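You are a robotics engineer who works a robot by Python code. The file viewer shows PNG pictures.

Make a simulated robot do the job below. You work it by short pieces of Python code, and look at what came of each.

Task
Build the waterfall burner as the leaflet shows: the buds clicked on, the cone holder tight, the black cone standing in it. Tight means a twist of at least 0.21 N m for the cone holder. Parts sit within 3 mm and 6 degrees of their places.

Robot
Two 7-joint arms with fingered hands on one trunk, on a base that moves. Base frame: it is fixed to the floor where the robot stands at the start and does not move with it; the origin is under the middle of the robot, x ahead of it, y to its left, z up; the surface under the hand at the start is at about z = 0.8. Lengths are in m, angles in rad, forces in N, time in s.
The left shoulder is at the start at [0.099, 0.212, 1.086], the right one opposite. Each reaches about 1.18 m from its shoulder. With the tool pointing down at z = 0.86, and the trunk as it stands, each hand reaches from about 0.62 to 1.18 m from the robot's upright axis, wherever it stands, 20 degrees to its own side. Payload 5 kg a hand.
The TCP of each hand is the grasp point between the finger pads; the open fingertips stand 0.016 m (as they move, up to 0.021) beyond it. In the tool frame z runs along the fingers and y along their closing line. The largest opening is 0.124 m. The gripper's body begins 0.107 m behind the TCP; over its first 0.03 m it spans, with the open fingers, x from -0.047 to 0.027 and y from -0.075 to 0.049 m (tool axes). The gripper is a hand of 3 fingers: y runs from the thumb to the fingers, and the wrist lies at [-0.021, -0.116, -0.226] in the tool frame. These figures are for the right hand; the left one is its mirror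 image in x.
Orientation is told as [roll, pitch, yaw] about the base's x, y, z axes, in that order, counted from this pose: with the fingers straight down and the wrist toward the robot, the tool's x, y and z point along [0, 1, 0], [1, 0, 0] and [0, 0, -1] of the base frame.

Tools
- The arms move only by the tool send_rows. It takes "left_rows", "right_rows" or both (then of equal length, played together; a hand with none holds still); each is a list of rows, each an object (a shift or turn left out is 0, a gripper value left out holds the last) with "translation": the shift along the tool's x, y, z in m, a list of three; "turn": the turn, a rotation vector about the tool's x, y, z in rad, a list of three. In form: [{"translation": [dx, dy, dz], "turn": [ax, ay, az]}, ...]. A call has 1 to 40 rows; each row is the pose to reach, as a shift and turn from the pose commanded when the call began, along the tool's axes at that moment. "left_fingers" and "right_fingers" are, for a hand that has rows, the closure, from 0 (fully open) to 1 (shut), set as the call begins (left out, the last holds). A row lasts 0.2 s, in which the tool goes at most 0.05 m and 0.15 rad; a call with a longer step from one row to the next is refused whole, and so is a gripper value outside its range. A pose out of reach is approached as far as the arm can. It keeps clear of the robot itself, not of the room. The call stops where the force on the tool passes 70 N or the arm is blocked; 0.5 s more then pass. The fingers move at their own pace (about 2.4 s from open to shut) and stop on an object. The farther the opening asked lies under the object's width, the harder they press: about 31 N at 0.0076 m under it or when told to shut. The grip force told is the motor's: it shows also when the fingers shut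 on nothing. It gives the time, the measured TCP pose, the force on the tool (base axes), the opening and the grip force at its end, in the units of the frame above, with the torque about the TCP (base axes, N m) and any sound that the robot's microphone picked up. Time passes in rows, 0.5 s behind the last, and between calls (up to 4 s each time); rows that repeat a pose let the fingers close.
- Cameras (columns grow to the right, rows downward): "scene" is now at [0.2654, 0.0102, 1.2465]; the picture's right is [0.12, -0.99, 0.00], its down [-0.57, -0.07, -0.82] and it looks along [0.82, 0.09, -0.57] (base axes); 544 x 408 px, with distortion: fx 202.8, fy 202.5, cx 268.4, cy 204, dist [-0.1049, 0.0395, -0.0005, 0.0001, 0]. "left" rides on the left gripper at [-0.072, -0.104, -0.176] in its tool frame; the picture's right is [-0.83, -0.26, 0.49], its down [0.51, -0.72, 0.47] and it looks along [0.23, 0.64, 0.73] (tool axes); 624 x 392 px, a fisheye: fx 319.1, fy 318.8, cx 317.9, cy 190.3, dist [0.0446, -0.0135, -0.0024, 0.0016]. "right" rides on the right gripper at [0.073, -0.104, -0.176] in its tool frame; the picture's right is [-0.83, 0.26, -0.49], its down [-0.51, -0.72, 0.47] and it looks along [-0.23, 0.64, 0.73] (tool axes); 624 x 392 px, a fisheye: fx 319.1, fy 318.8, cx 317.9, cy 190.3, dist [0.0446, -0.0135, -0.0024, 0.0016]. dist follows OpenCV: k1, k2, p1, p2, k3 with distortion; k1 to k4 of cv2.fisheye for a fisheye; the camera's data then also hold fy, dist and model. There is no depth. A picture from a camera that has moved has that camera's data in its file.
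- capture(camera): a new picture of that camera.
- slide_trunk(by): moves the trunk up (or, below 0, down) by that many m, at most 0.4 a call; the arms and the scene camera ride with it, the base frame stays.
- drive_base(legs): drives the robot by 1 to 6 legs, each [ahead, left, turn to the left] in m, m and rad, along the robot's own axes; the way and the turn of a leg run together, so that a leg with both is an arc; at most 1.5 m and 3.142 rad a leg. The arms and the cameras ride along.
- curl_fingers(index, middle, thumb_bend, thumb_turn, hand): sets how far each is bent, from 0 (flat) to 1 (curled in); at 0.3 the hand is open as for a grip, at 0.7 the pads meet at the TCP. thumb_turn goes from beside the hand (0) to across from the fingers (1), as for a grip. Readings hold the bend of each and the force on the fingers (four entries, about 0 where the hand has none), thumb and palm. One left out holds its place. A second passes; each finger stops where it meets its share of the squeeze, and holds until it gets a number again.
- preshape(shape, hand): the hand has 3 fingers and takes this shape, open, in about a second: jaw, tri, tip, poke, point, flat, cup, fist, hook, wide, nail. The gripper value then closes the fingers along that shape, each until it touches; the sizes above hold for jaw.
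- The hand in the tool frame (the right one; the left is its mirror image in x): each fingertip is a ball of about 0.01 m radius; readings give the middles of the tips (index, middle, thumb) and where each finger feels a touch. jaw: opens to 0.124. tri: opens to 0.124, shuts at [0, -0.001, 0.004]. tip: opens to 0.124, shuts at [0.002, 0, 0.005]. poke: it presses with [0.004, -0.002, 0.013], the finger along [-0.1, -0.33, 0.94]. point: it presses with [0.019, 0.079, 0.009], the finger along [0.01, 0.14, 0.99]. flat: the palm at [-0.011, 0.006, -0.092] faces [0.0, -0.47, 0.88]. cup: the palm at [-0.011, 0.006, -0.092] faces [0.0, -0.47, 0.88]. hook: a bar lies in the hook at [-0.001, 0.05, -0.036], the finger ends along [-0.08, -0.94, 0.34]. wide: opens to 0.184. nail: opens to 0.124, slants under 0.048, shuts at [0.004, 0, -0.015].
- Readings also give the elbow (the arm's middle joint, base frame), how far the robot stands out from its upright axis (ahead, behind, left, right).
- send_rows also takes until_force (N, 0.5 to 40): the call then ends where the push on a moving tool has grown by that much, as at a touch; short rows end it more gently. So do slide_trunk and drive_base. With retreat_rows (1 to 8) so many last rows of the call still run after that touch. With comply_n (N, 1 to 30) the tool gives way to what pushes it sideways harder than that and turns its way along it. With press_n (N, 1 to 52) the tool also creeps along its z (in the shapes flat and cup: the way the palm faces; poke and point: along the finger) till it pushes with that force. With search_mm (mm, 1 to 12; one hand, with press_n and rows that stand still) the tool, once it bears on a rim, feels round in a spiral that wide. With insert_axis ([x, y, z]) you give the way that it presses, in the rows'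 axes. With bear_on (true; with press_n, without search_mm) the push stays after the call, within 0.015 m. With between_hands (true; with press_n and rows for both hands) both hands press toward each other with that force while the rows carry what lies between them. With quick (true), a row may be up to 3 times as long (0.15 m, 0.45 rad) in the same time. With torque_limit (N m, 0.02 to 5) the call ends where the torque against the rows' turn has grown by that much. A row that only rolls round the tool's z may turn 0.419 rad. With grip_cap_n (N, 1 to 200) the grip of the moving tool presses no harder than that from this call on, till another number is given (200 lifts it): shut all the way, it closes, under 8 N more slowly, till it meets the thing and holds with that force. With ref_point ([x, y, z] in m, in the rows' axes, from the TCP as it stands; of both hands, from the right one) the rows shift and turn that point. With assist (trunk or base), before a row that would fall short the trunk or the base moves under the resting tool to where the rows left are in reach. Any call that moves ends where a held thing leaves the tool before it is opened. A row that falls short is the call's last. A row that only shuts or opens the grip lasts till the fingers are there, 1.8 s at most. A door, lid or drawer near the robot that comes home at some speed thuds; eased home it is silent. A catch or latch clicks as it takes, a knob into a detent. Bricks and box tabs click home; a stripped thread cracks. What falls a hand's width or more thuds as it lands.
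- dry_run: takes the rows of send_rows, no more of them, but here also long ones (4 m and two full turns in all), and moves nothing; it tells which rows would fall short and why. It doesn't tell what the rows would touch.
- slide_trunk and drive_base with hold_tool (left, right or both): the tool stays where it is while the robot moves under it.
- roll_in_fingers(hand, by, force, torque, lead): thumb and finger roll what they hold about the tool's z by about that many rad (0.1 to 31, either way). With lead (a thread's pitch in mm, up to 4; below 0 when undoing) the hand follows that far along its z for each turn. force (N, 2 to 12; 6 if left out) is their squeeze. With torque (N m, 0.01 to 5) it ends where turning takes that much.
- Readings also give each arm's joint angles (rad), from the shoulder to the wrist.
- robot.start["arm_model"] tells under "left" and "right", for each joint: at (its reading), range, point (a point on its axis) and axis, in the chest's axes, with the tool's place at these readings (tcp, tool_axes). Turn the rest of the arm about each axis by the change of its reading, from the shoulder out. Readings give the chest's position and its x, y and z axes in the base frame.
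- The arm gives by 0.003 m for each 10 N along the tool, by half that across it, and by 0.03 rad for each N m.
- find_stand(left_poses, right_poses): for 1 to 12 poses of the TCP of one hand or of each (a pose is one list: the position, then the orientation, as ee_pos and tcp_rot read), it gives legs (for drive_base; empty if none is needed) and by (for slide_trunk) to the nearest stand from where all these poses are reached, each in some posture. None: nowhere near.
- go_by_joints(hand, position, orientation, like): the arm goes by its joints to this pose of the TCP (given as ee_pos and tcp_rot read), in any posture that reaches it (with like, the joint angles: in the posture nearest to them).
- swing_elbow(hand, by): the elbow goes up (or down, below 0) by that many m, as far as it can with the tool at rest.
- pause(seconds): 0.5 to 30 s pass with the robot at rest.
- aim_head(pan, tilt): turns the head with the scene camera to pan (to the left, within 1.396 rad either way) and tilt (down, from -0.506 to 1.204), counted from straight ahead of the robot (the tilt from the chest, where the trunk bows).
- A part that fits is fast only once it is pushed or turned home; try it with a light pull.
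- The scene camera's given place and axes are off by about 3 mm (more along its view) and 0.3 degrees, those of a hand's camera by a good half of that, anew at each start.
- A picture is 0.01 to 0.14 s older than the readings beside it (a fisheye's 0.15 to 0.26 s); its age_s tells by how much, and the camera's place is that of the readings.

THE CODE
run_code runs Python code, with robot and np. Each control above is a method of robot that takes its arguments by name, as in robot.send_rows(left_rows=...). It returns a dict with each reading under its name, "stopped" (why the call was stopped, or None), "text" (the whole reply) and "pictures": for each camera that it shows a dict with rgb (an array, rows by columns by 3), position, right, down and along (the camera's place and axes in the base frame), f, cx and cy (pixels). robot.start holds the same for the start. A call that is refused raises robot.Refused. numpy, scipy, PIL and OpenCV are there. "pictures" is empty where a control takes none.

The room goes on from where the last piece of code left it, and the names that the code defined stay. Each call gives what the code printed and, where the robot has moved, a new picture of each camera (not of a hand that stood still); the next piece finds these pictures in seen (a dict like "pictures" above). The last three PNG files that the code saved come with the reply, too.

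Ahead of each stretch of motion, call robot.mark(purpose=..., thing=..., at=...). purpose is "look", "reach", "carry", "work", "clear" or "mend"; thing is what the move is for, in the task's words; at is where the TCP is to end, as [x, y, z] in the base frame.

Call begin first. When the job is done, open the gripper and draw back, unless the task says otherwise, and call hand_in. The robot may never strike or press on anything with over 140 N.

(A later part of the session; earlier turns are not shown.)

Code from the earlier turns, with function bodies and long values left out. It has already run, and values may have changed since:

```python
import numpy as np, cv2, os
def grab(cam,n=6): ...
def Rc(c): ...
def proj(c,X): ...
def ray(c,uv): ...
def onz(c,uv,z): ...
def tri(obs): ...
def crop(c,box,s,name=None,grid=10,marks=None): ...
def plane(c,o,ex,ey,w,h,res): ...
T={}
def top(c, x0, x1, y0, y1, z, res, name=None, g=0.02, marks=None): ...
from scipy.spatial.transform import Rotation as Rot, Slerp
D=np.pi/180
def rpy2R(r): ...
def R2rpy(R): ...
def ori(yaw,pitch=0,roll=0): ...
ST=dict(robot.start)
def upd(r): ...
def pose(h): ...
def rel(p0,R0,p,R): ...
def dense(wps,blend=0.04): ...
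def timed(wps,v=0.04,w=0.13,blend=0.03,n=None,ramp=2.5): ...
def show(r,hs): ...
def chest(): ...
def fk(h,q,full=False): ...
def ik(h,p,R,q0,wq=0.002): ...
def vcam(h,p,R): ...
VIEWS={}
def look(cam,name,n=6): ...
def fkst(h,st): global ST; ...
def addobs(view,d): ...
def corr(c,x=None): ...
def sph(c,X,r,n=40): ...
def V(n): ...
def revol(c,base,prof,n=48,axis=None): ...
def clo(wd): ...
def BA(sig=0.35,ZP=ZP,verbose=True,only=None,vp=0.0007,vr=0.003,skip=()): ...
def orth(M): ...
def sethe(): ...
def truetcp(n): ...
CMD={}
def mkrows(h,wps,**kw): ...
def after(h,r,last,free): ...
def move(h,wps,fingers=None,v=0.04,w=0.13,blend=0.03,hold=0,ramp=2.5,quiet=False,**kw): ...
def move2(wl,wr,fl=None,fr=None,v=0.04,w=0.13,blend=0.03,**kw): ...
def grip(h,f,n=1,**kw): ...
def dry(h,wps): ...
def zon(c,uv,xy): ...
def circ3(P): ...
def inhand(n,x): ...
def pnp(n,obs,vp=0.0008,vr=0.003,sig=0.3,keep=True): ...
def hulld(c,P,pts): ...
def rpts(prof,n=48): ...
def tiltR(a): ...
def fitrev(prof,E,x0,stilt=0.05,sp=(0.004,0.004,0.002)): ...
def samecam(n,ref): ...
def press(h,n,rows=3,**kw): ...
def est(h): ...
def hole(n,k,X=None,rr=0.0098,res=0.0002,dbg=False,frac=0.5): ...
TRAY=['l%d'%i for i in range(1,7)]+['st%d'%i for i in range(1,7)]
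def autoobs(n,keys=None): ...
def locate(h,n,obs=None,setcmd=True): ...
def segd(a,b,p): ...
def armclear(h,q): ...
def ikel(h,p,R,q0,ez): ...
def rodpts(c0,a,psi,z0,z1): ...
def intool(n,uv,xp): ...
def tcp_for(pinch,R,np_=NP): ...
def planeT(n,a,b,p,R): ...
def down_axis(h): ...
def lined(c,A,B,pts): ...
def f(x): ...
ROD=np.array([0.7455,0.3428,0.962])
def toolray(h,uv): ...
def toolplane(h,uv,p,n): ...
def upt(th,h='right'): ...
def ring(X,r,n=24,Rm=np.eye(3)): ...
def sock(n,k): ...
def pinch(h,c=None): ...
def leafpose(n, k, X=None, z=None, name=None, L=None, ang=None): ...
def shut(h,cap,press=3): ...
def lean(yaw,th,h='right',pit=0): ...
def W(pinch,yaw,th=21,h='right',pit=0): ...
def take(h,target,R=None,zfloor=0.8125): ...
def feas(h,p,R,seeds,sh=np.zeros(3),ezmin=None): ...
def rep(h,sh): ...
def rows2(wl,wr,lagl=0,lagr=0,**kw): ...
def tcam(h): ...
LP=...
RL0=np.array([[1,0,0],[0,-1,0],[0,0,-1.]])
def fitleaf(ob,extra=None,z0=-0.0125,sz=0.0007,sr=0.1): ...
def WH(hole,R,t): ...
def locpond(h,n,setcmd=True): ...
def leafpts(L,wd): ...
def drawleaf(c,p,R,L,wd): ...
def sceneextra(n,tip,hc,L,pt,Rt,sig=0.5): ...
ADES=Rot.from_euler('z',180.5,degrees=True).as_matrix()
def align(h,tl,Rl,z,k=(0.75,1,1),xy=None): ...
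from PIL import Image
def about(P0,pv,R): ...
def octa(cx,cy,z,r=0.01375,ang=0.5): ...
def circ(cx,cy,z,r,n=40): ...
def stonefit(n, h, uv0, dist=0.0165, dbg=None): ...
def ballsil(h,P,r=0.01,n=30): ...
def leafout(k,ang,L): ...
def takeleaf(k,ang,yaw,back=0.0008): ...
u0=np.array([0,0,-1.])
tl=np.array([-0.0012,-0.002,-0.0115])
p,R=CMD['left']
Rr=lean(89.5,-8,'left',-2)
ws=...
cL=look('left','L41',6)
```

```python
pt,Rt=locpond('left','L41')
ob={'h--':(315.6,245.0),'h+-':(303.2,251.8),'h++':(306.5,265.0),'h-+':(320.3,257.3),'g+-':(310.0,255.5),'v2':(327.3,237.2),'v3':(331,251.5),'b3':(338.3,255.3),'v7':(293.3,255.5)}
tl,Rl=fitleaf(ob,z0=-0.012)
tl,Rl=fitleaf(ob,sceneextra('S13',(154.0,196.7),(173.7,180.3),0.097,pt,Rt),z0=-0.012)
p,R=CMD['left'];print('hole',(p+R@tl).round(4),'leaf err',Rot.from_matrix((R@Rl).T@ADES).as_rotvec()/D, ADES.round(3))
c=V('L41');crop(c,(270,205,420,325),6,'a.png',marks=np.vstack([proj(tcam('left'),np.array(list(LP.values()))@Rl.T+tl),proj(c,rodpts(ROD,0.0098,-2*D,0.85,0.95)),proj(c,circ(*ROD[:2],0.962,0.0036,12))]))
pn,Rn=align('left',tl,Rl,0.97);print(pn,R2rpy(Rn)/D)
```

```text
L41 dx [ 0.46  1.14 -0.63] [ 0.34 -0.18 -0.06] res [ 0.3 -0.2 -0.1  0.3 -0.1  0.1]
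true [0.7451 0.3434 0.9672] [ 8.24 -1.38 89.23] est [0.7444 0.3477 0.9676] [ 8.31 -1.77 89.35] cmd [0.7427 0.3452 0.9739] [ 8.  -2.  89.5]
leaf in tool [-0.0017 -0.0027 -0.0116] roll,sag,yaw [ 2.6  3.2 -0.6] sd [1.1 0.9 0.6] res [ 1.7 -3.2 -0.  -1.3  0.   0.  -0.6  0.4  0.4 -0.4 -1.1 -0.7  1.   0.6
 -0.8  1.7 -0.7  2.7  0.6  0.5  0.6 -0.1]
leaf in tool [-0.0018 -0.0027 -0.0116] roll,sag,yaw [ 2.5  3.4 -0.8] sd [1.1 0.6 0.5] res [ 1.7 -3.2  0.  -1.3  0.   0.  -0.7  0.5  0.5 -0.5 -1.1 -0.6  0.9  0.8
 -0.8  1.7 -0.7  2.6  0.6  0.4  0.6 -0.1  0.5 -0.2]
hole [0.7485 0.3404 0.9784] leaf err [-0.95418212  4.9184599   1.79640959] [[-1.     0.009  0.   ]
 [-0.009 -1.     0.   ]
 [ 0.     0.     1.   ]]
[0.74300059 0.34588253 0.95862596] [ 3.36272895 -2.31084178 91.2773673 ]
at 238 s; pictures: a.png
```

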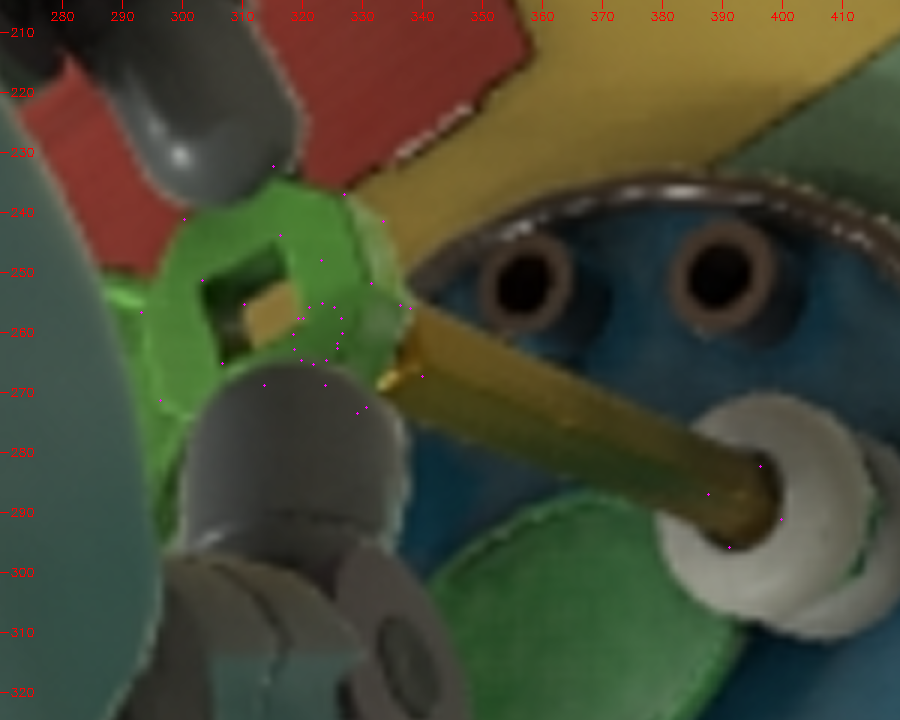

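```python
w1=align('left',tl,Rl,0.976);w2=(w1[0]+[0,0,-0.014],w1[1])
r=move('left',[w1,w2],v=0.005,w=0.04,blend=0.002,ramp=1.5,until_force=2.5)
pt,Rt=locpond('left','L42')
p,R=CMD['left'];print('hole',(p+R@tl).round(4),'leaf err',Rot.from_matrix((R@Rl).T@ADES).as_rotvec()/D)
c=V('L42');crop(c,(280,220,360,295),10,'a.png',marks=np.vstack([proj(tcam('left'),np.array(list(LP.values()))@Rl.T+tl),proj(c,rodpts(ROD,0.0098,-2*D,0.85,0.95)),proj(c,circ(*ROD[:2],0.962,0.0036,12))]))
```

```text
left pos [0.7418, 0.3483, 0.9611] rpy [ 3.5 -2.5 91.4] F [-0.5, -1.0, -0.1] T [0.02, -0.03, 0.01] w 0.0197 gf 11.7
  tips [[-0.0053, 0.0188, -0.0144], [0.013, -0.003, -0.0708], [-0.0026, -0.0231, -0.0154]] ff [11.7, 0.0, 0.1, 0.0, 11.4, 0.0] q [2.704, 0.78, -2.079, 1.745, 1.489, -1.944, 2.379] el [0.4205, 0.5256, 1.2509]
   t: 239.4 | left_touch: [[-0.0021, 0.0121, -0.0088], -, [-0.0009, -0.0161, -0.0096]] | left joints allow a turn about the tool's z of: [5.061, -0.873] | stopped in row 7 (left hand): the force on the tool changed by as much as was asked; the commanded pose now lies on the row's line, as far along as the tool got | stopped: stopped in row 7 (left hand): the force on the tool changed by as much as was asked; the commanded pose now lies on the row's line, as far along as the tool got
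   cmd [0.7418 0.3484 0.9604]
L42 dx [-0.13 -0.29  1.13] [-0.05  0.09  0.07] res [ 0.1 -0.1 -0.   0.5 -0.2 -0.4]
true [0.7422 0.3493 0.9589] [ 3.56 -2.52 91.39] est [0.7418 0.3484 0.9604] [ 3.54 -2.43 91.46] cmd [0.7418 0.3484 0.9604] [ 3.36 -2.31 91.28]
hole [0.7448 0.3461 0.9703] leaf err [-0.0793045   0.19233891 -0.16548723]
at 239 s; pictures: scene, left, a.png
```

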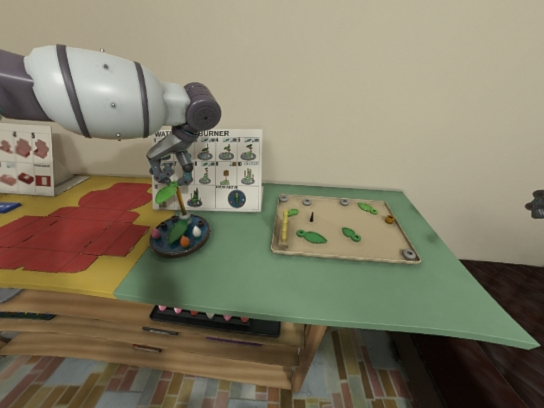

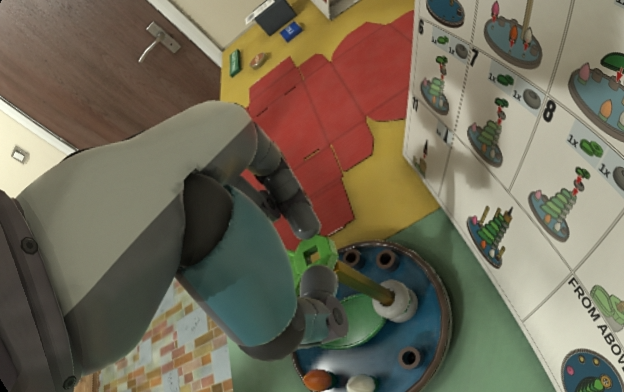

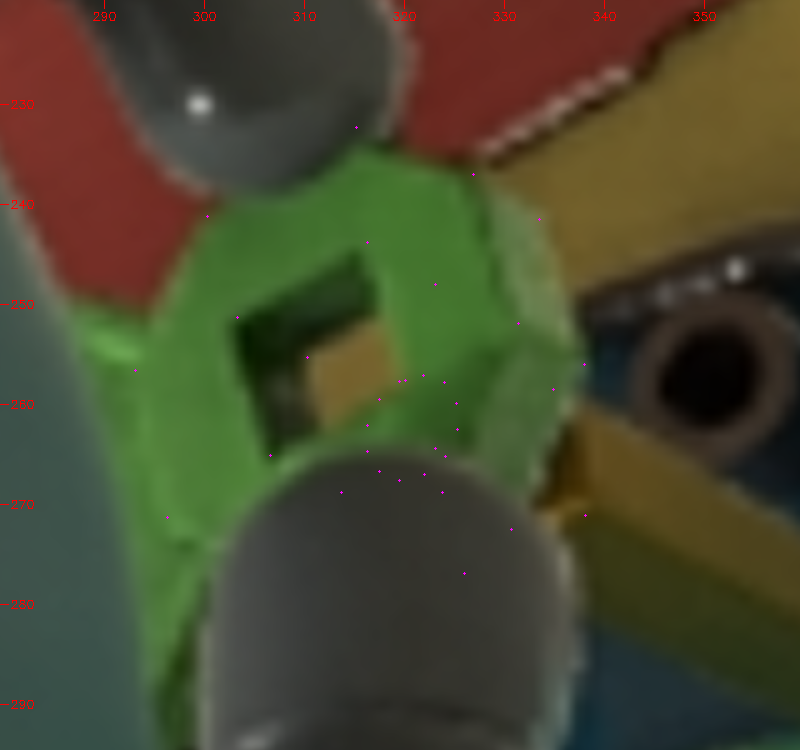

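```python
p,R=CMD['left'];d=np.array([0.0007,-0.0029,0])
r=move('left',[(p+d*0.5+[0,0,0.001],R),(p+d+[0,0,0.0005],R),(p+d+[0,0,-0.009],R)],v=0.003,w=0.04,blend=0.001,ramp=1,until_force=2.5)
pt,Rt=locpond('left','L43')
p,R=CMD['left'];print('hole',(p+R@tl).round(4),'leaf err',Rot.from_matrix((R@Rl).T@ADES).as_rotvec()/D)
c=V('L43');crop(c,(280,220,360,295),10,'a.png',marks=np.vstack([proj(tcam('left'),np.array(list(LP.values()))@Rl.T+tl),proj(c,rodpts(ROD,0.0098,-2*D,0.85,0.95)),proj(c,circ(*ROD[:2],0.962,0.0036,12))]))
```

```text
left pos [0.7438, 0.346, 0.959] rpy [ 3.5 -2.5 91.4] F [1.0, -0.7, -0.1] T [-0.03, -0.01, -0.02] w 0.0197 gf 12.2
  tips [[-0.0053, 0.0188, -0.0144], [0.013, -0.003, -0.0708], [-0.0026, -0.0231, -0.0154]] ff [12.2, 0.1, 0.0, 0.0, 12.0, 0.0] q [2.698, 0.775, -2.075, 1.744, 1.489, -1.944, 2.384] el [0.4258, 0.5228, 1.252]
   t: 240.9 | left_touch: [[-0.0026, 0.0128, -0.0096], -, [0.0004, -0.0154, -0.009]] | left joints allow a turn about the tool's z of: [5.061, -0.873] | stopped in row 5 (left hand): the force on the tool changed by as much as was asked; the commanded pose now lies on the row's line, as far along as the tool got | stopped: stopped in row 5 (left hand): the force on the tool changed by as much as was asked; the commanded pose now lies on the row's line, as far along as the tool got
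   cmd [0.7433 0.3456 0.9584]
skip sockR (array([406.31362618, 354.36856536]), 125)
L43 dx [-0.01 -0.01 -0.01] [0.04 0.02 0.06] res [ 0.  -0.3 -0.   0.3]
true [0.7435 0.3447 0.9594] [ 3.66 -2.46 91.52] est [0.7433 0.3456 0.9584] [ 3.53 -2.43 91.43] cmd [0.7433 0.3456 0.9584] [ 3.55 -2.47 91.42]
hole [0.7461 0.3416 0.9707] leaf err [-0.1049599   0.2400843  -0.21649168]
at 241 s; pictures: scene, left, a.png
```

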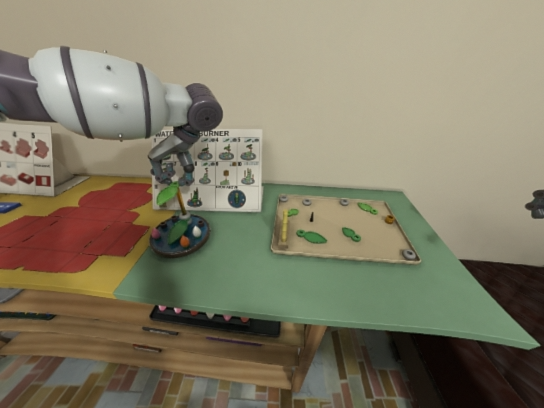

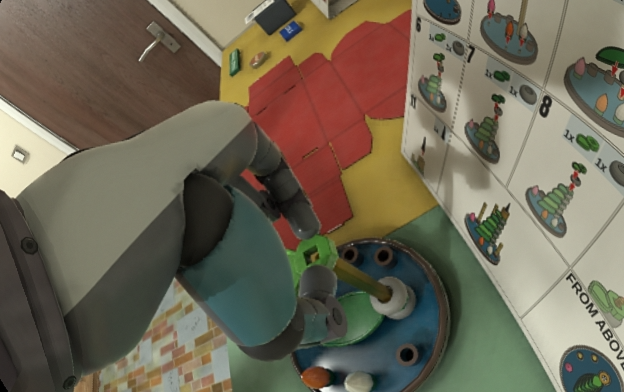

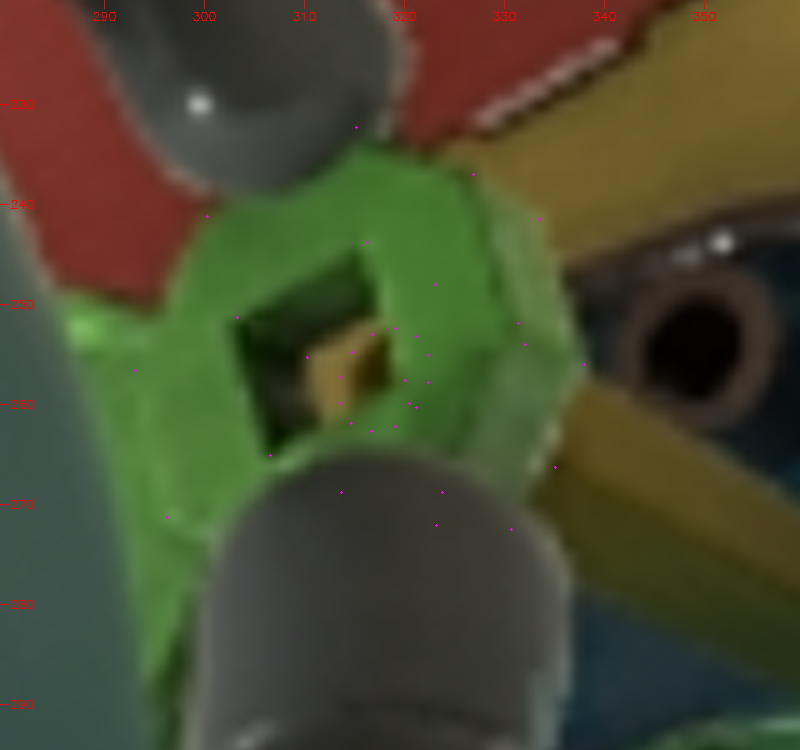

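```python
look('left','L44',12);samecam('L44','L43')
im=crop(VIEWS['L44'],(296,238,332,272),24,None,grid=5)
g=(255*(im/255.)**0.75).astype(np.uint8);Image.fromarray(g).save('a.png')
im=crop(VIEWS['L42'],(296,238,332,272),24,None,grid=5)
g=(255*(im/255.)**0.75).astype(np.uint8);Image.fromarray(g).save('b.png')
cS=look('scene','S14',8); VIEWS['S14']['dx']=np.zeros(6);crop(V('S14'),(145,160,205,220),14,'c.png')
```

```text
at 241 s; pictures: a.png, b.png, c.png
```

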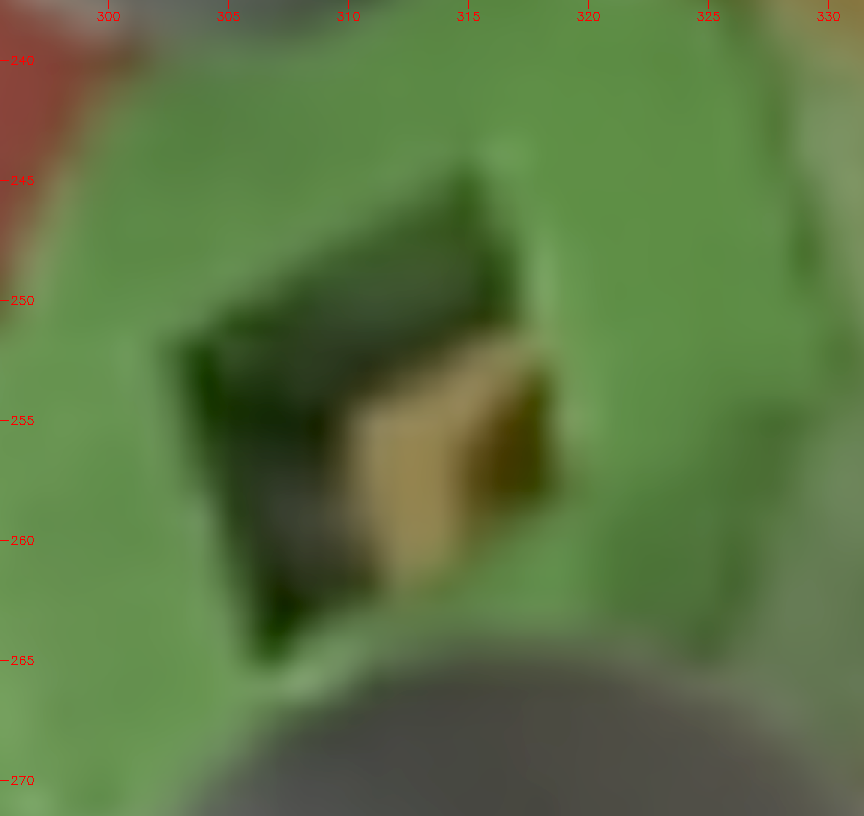

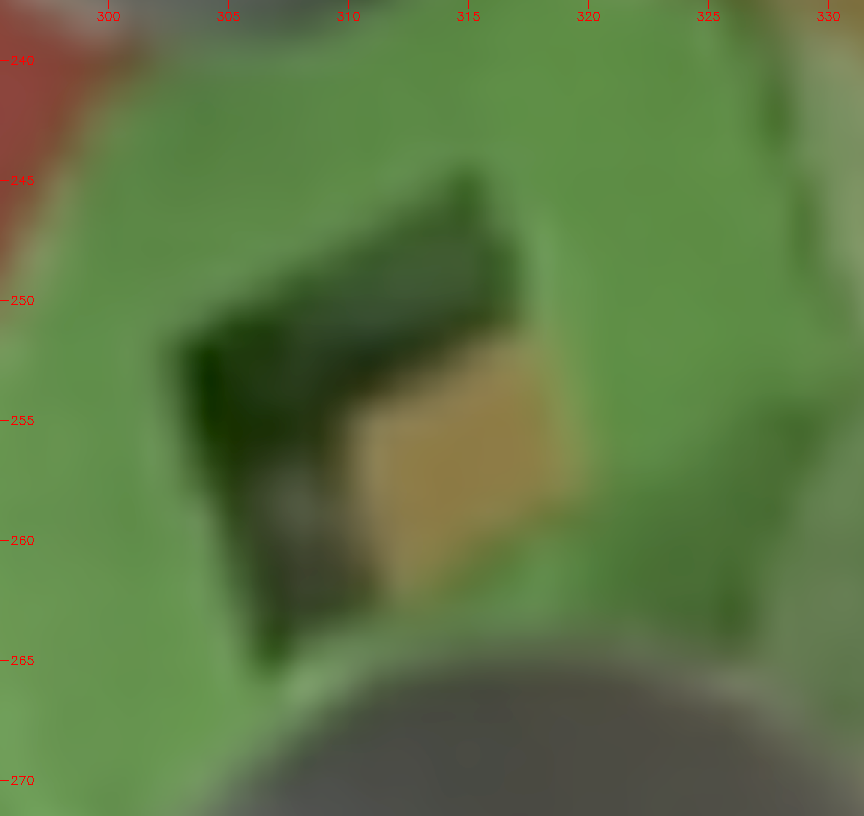

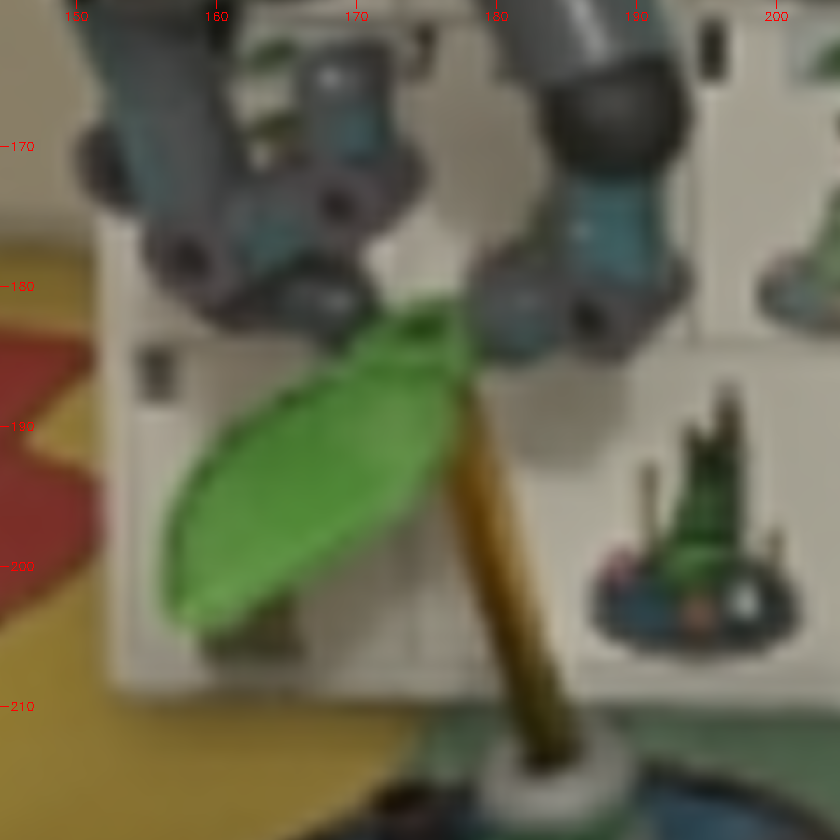

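```python
def hubshift(uv_obs,uv_ref,depth):
    n=Rl[:,2];pl=tl-n*depth
    a=toolplane('left',uv_obs,pl,n);b=toolplane('left',uv_ref,pl,n);d=CMD['left'][1]@(a-b);d[2]=0;return d
ref=proj(tcam('left'),(tl-Rl[:,2]*0.008)[None])[0];print(ref)
d=hubshift((320.2,257.4),ref+[-0.2,0],0.008);print(d.round(4))
p,R=CMD['left']
r=move('left',[(p+d+[0,0,0.0003],R),(p+d+[0,0,0.0003],R),(p+d+[0,0,-0.010],R)][1:],v=0.002,w=0.04,blend=0.0,ramp=1,until_force=3)
look('left','L45',8)
p,R=CMD['left'];print('hole',(p+R@tl).round(4))
im=crop(VIEWS['L45'],(285,230,355,290),12,None,grid=5)
g=(255*(im/255.)**0.75).astype(np.uint8);Image.fromarray(g).save('a.png')
```

```text
[318.36079535 258.3299174 ]
[ 0.0016 -0.0001  0.    ]
left pos [0.7435, 0.3455, 0.9489] rpy [ 3.5 -2.5 91.4] F [0.5, 0.3, -0.1] T [-0.05, -0.03, -0.07] w 0.0197 gf 11.9
  tips [[-0.0053, 0.0188, -0.0144], [0.013, -0.003, -0.0708], [-0.0026, -0.0231, -0.0154]] ff [12.1, 0.1, 0.0, 0.0, 12.0, 0.0] q [2.686, 0.777, -2.075, 1.747, 1.48, -1.939, 2.389] el [0.4294, 0.5252, 1.2473]
   t: 242.8 | left_touch: [[-0.0021, 0.0119, -0.0089], -, [-0.0004, -0.0162, -0.0092]] | left joints allow a turn about the tool's z of: [5.061, -0.873] | stopped: None
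   cmd [0.7452 0.3446 0.9494]
hole [0.7477 0.3415 0.9607]
at 243 s; pictures: scene, left, a.png
```

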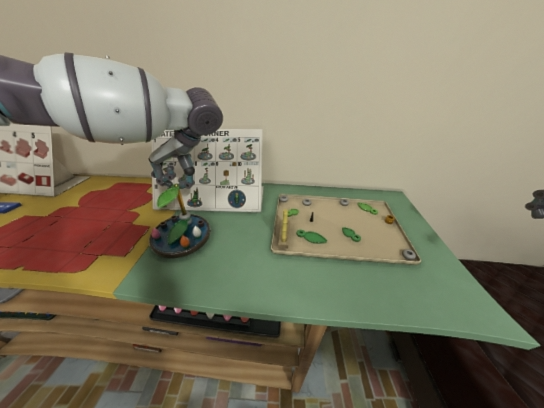

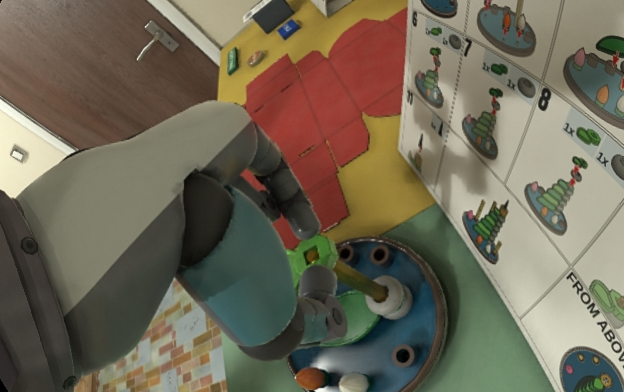

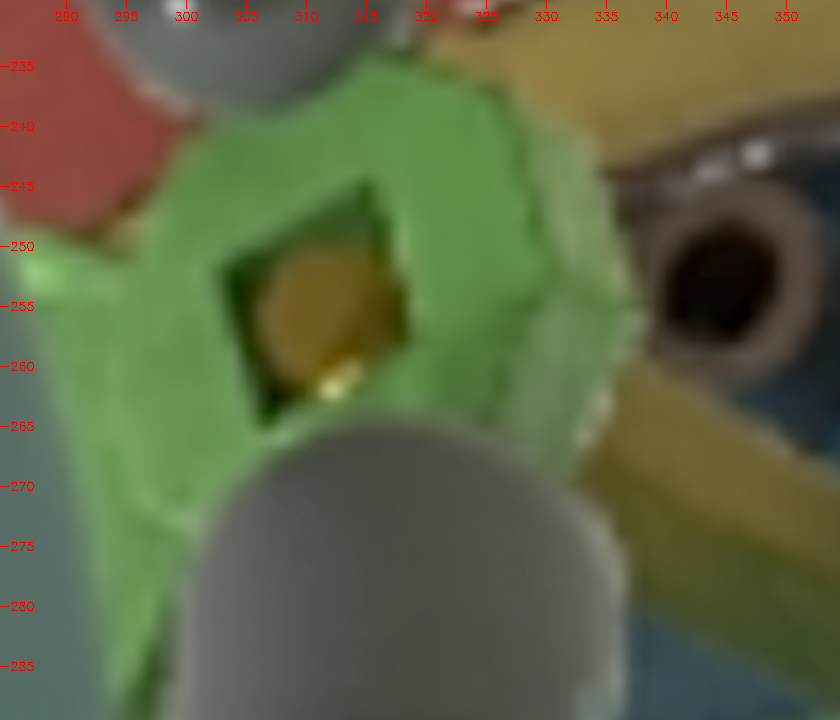

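```python
p,R=CMD['left']
r=move('left',[(p+[0,0,-0.014],R)],v=0.002,w=0.04,blend=0.0,ramp=1,until_force=4)
look('left','L46',8)
p,R=CMD['left'];print('hole',(p+R@tl).round(4))
im=crop(VIEWS['L46'],(285,225,355,290),12,None,grid=5)
g=(255*(im/255.)**0.75).astype(np.uint8);Image.fromarray(g).save('a.png')
```

```text
left pos [0.7453, 0.346, 0.9372] rpy [ 3.5 -2.5 91.4] F [0.8, 0.3, 0.0] T [0.01, 0.03, 0.0] w 0.0197 gf 12.1
  tips [[-0.0053, 0.0188, -0.0144], [0.013, -0.003, -0.0708], [-0.0026, -0.0231, -0.0154]] ff [12.0, 0.0, 0.1, 0.0, 11.9, 0.1] q [2.665, 0.777, -2.075, 1.747, 1.47, -1.927, 2.4] el [0.4296, 0.5215, 1.2383]
   t: 244.9 | left_touch: [[-0.0015, 0.0115, -0.009], -, [0.0002, -0.0163, -0.0088]] | left joints allow a turn about the tool's z of: [5.061, -0.873] | stopped: None
   cmd [0.7452 0.3446 0.9354]
hole [0.7477 0.3415 0.9467]
at 245 s; pictures: scene, left, a.png
```

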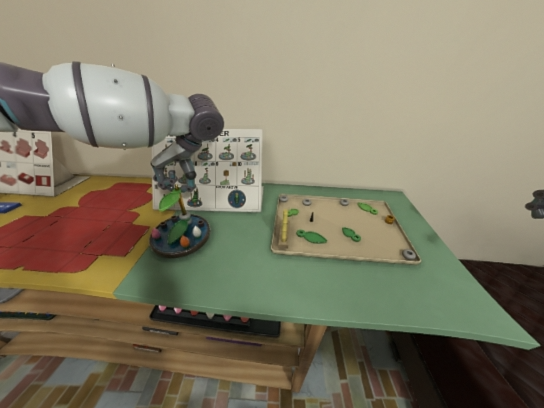

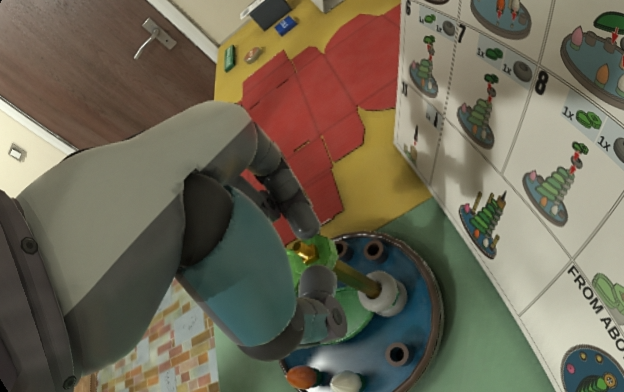

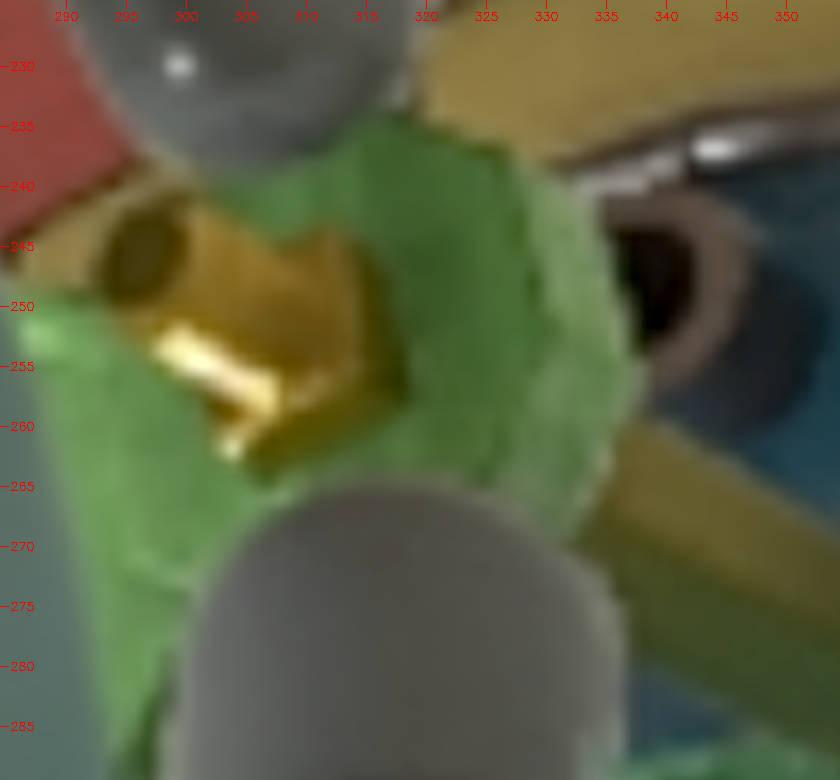

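```python
def leanslide(pv,total,dz,n=5,**kw):
    p,R=CMD['left'];P0=p+R@pv
    ws=[about(P0+[0,0,-dz*(i/n)**2],pv,R@Rot.from_rotvec([0,-total*i/n*D,0]).as_matrix()) for i in range(1,n+1)]
    return move('left',ws,v=0.005,w=0.05,blend=0.002,ramp=1.5,until_force=7,**kw)
pv=np.array([-0.0005,-0.0025,-0.008])
r=leanslide(pv,24,0.016)
look('left','L47',4);crop(VIEWS['L47'],(270,200,370,300),8,'a.png')
```

```text
left pos [0.7471, 0.3441, 0.9191] rpy [-20.7  -2.3  91.3] F [3.4, 0.6, 1.5] T [-0.02, 0.04, -0.01] w 0.0203 gf 12.1
  tips [[-0.0053, 0.0188, -0.0144], [0.013, -0.003, -0.0708], [-0.0031, -0.0233, -0.0168]] ff [11.6, 0.0, 0.0, 0.0, 11.4, 0.0] q [2.677, 0.89, -2.112, 2.012, 1.164, -1.772, 2.744] el [0.3958, 0.565, 1.2264]
   t: 247.4 | left_touch: [[-0.0001, 0.0127, -0.0062], -, [0.0011, -0.0156, -0.0083]] | left joints allow a turn about the tool's z of: [2.269, -0.349] | stopped: None
   cmd [0.7485 0.3446 0.9197]
at 247 s; pictures: scene, left, a.png
```

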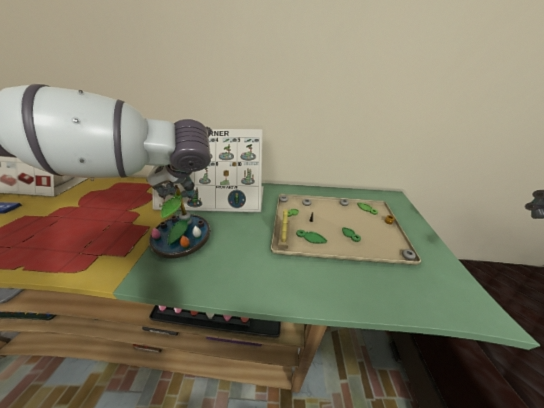

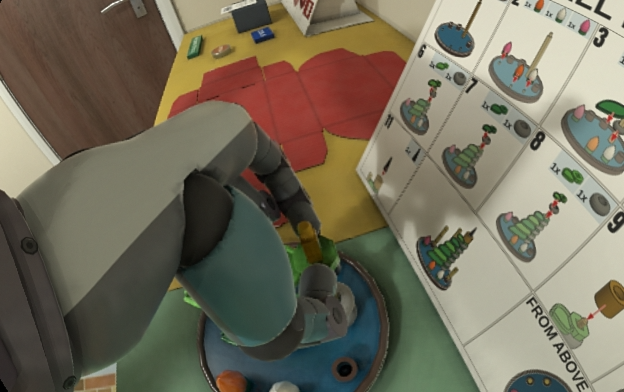

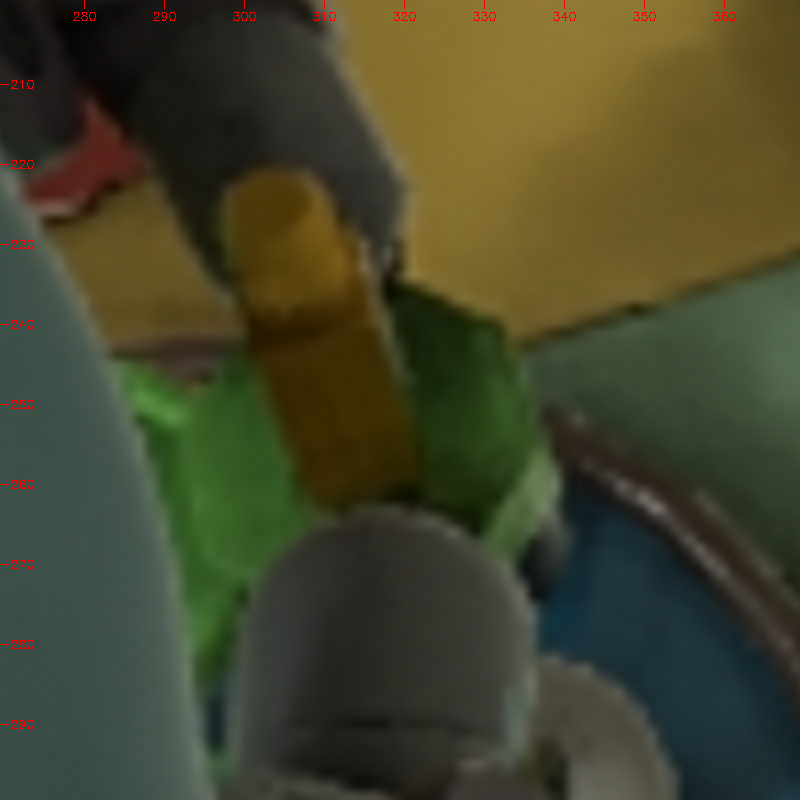

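```python
p,R=CMD['left']
r=move('left',[(p+[0.0008,0,-0.005],R),(p+[0.0008,0,-0.079],R)],v=0.005,w=0.04,blend=0.002,ramp=1.5,until_force=6,comply_n=1.5)
print('pivot',(CMD['left'][0]+CMD['left'][1]@pv).round(4))
look('left','L48',4);crop(VIEWS['L48'],(260,200,380,320),7,'a.png')
```

```text
left pos [0.7481, 0.344, 0.8525] rpy [-20.6  -2.3  91.3] F [0.3, 1.3, 1.9] T [-0.04, -0.02, -0.01] w 0.0208 gf 11.7
  tips [[-0.0054, 0.0193, -0.015], [0.013, -0.003, -0.0708], [-0.0031, -0.0233, -0.0168]] ff [12.0, 0.0, 0.0, 0.0, 11.6, 0.0] q [2.559, 0.885, -2.115, 2.009, 1.08, -1.733, 2.806] el [0.411, 0.5623, 1.1923]
   t: 251.2 | left_touch: [[-0.0003, 0.0122, -0.0078], -, [0.0015, -0.0157, -0.0083]] | left joints allow a turn about the tool's z of: [2.094, -0.349] | stopped in row 17 (left hand): the force on the tool changed by as much as was asked; the commanded pose now lies on the row's line, as far along as the tool got | stopped: stopped in row 17 (left hand): the force on the tool changed by as much as was asked; the commanded pose now lies on the row's line, as far along as the tool got
   cmd [0.7479 0.344  0.8525]
pivot [0.7456 0.3411 0.8601]
at 251 s; pictures: scene, left, a.png
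```

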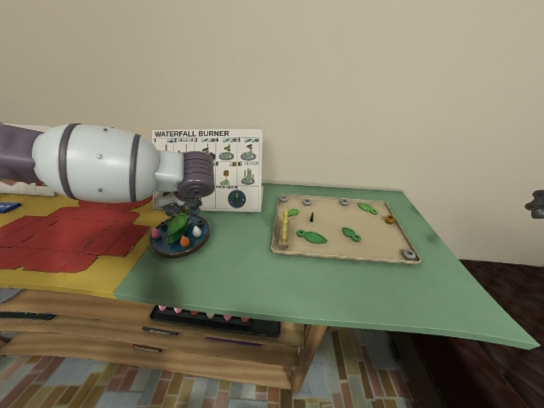

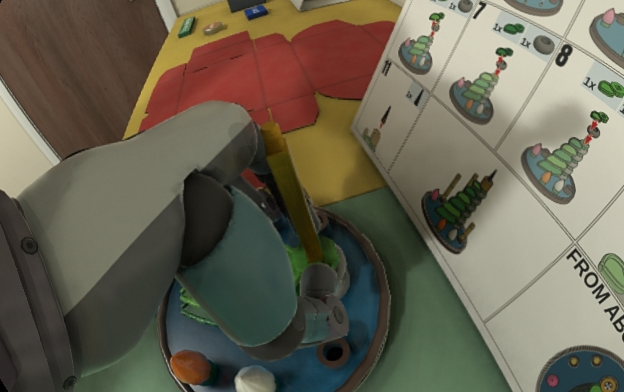

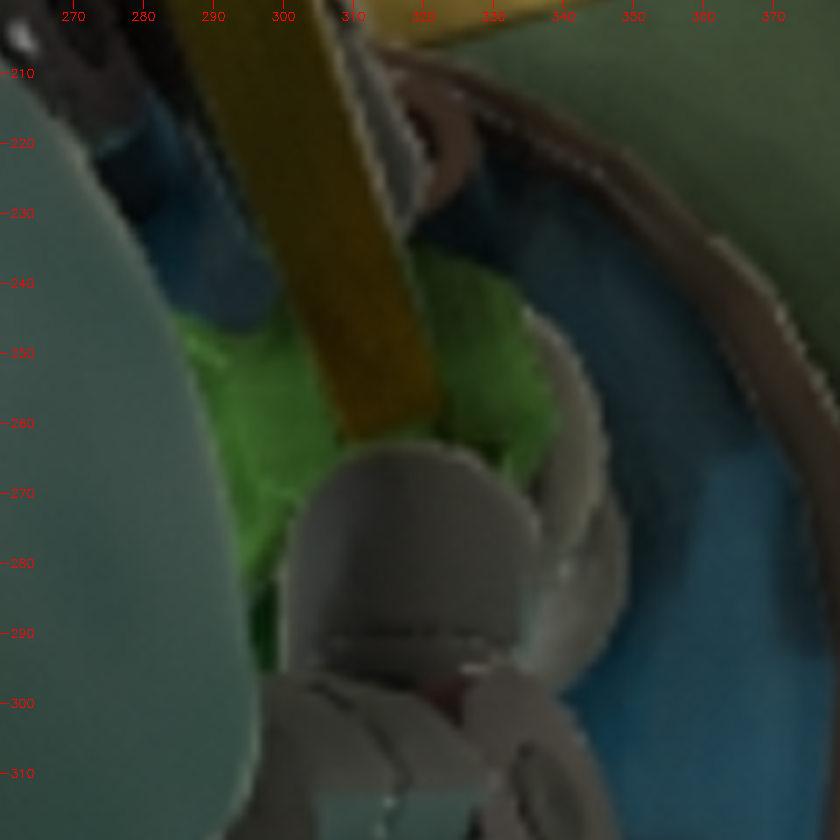

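```python
robot.mark(purpose='clear',thing='second leaf',at=[0.748,0.344,1.0])
p,R=CMD['left']
r=move('left',[(p+[0,0,0.0005],R)],fingers=clo(0.045),v=0.005,hold=1)
look('left','L49',4);crop(VIEWS['L49'],(260,200,380,320),7,'a.png')
X=T['st2'];pc=pinch('left');p,R=CMD['left']
ws=[(p+[0,0,1.015-pc[2]],R),W([0.86,0.08,1.015],95,21,'left'),W([X[0]-0.005,X[1]+0.015,0.93],99,21,'left'),W([X[0],X[1],0.843],99,21,'left')]
print(dry('left',ws+[W([X[0],X[1],0.814],99,21,'left')]))
for ez in (1.03,1.06,1.1,1.14):
    q,e=ikel('left',*W([X[0],X[1],0.814],99,21,'left'),np.array([2.313,-0.129,-2.081,0.884,1.439,-1.717,2.833]),ez);print(q.round(2),round(e,4),armclear('left',q),fk('left',q,True)[2][5].round(3))
```

```text
left pos [0.7483, 0.344, 0.8523] rpy [-20.6  -2.3  91.3] F [0.6, 0.0, -0.2] T [0.0, 0.02, -0.05] w 0.0442 gf 0.0
  tips [[-0.0038, 0.0317, -0.0142], [0.0123, -0.0042, -0.057], [-0.0036, -0.0328, -0.016]] ff [0.1, 0.0, 0.0, 0.0, 0.0, 0.1] q [2.557, 0.885, -2.117, 2.007, 1.079, -1.733, 2.805] el [0.411, 0.5623, 1.1923]
   t: 252.8 | left joints allow a turn about the tool's z of: [2.094, -0.349] | stopped: None
   cmd [0.7479 0.344  0.853 ]
every row is in reach
left fingertips at the last pose, as now bent (base frame): [[0.926, -0.033, 0.814], [0.9, -0.073, 0.848], [0.934, -0.097, 0.815]]
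[ 2.07 -0.06 -1.55  0.89  0.85 -1.95  2.71] 0.0 (array([0.087, 0.435]), array([0.568, 0.146, 1.03 ])) [ 0.851 -0.194  1.001]
[ 2.14 -0.07 -1.71  0.89  1.03 -1.89  2.76] 0.0 (array([0.104, 0.449]), array([0.571, 0.144, 1.06 ])) [ 0.851 -0.194  1.001]
[ 2.24 -0.09 -1.92  0.89  1.27 -1.78  2.81] 0.0 (array([0.126, 0.474]), array([0.57 , 0.134, 1.1  ])) [ 0.851 -0.194  1.001]
[ 2.34 -0.14 -2.16  0.89  1.52 -1.66  2.83] 0.0 (array([0.149, 0.505]), array([0.564, 0.113, 1.14 ])) [ 0.851 -0.194  1.001]
at 253 s; pictures: scene, left, a.png
```

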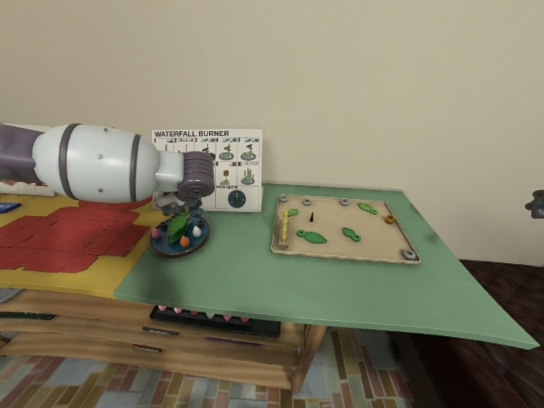

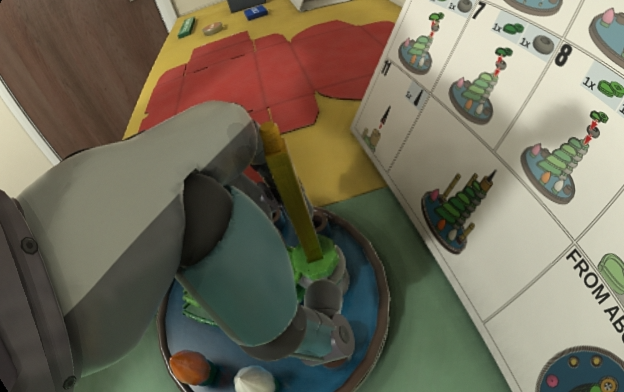

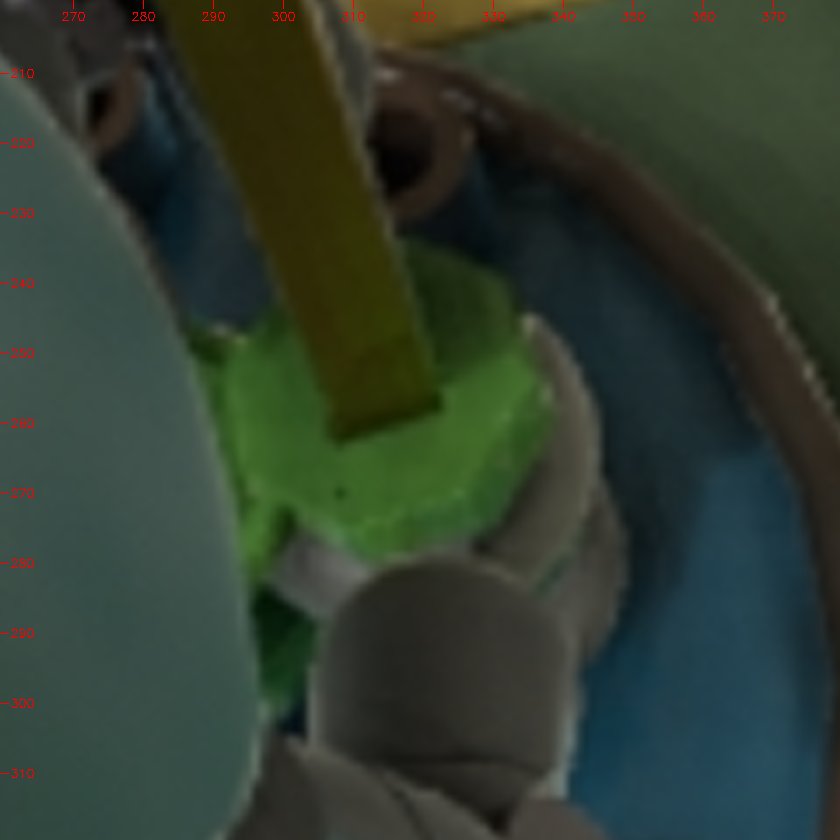

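```python
robot.mark(purpose='reach',thing='third stone',at=[0.93,-0.065,0.80])
r=move('left',ws,v=0.04,blend=0.03)
locate('left','L50')
c=V('L50');crop(c,(230,150,430,370),4,'a.png',marks=proj(c,circ(*X[:2],0.8157,0.0075)))
print(armclear('left',ST['left_joint angles']))
```

```text
left pos [0.9331, -0.0629, 0.8287] rpy [-21.3   0.   98.7] F [0.4, 0.4, -0.3] T [0.02, 0.01, -0.03] w 0.0442 gf 0.0
  tips [[-0.0038, 0.0317, -0.0142], [0.0123, -0.0042, -0.057], [-0.0036, -0.0328, -0.016]] ff [0.0, 0.0, 0.1, 0.1, 0.0, 0.0] q [2.215, -0.058, -1.766, 0.929, 1.124, -1.88, 2.77] el [0.5745, 0.1477, 1.0916]
   t: 257.3 | left joints allow a turn about the tool's z of: [2.618, -0.349] | stopped: None
   cmd [ 0.9325 -0.0642  0.8272]
['st1', 'st2']
L50 dx [ 1.05 -0.49  1.54] [ 0.06 -0.11  0.13] res [-0.4  1.   0.5 -0.9]
true [ 0.9335 -0.0613  0.8287] [-2.143e+01  1.000e-02  9.859e+01] est [ 0.9327 -0.0638  0.829 ] [-21.23   0.    98.54] cmd [ 0.9325 -0.0642  0.8272] [-21.   0.  99.]
(array([0.134, 0.462]), array([0.574, 0.148, 1.092]))
at 257 s; pictures: scene, left, a.png
```

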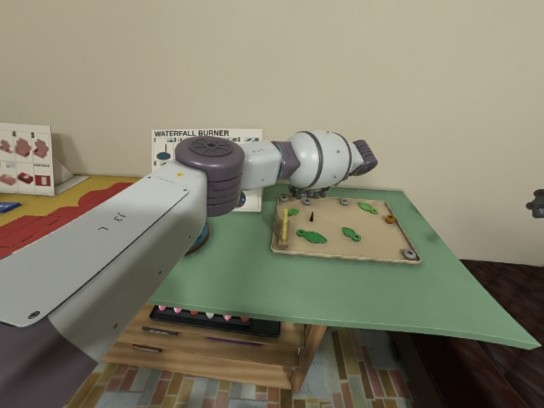

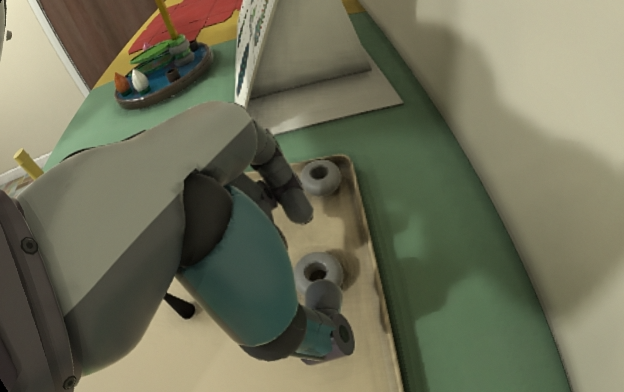

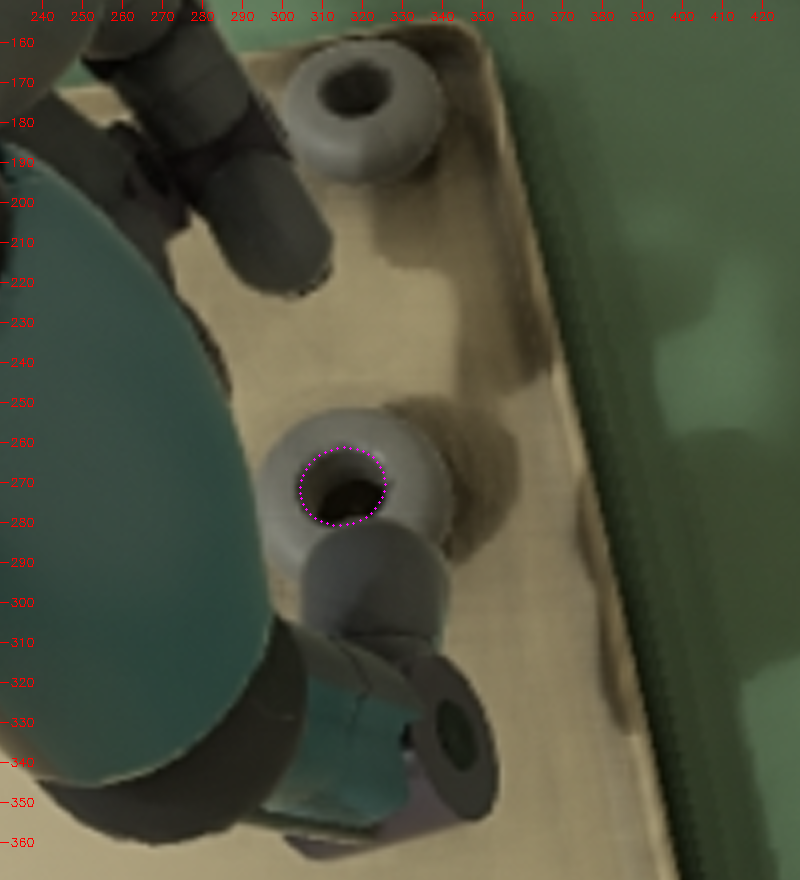

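```python
CMD['left']=((CMD['left'][0]+ws[-1][0])/2,CMD['left'][1])
crop(VIEWS['L50'],(105,0,225,115),8,'b.png')
r=take('left',T['st2'],lean(99,21,'left'))
look('left','L51',4);crop(VIEWS['L51'],(260,190,380,310),7,'a.png')
print(armclear('left',ST['left_joint angles']))
```

```text
left pos [0.9309, -0.0643, 0.7995] rpy [-21.2   0.1  99. ] F [1.2, 0.8, 0.1] T [-0.02, -0.03, 0.0] w 0.0443 gf 0.0
  tips [[-0.0028, 0.0315, -0.0154], [0.0123, -0.0042, -0.057], [-0.0036, -0.0328, -0.016]] ff [0.0, 0.0, 0.0, 0.0, 0.2, 0.0] q [2.145, -0.063, -1.707, 0.906, 1.033, -1.89, 2.768] el [0.5754, 0.146, 1.059]
   t: 259.4 | left joints allow a turn about the tool's z of: [2.618, -0.524] | stopped in row 8 (left hand): the force on the tool changed by as much as was asked; the commanded pose now lies on the row's line, as far along as the tool got | stopped: stopped in row 8 (left hand): the force on the tool changed by as much as was asked; the commanded pose now lies on the row's line, as far along as the tool got
   cmd [ 0.9312 -0.0646  0.7997]
pinch [ 0.9283 -0.0651  0.8155]
(array([0.105, 0.45 ]), array([0.572, 0.145, 1.061]))
at 259 s; pictures: scene, left, b.png, a.png
```

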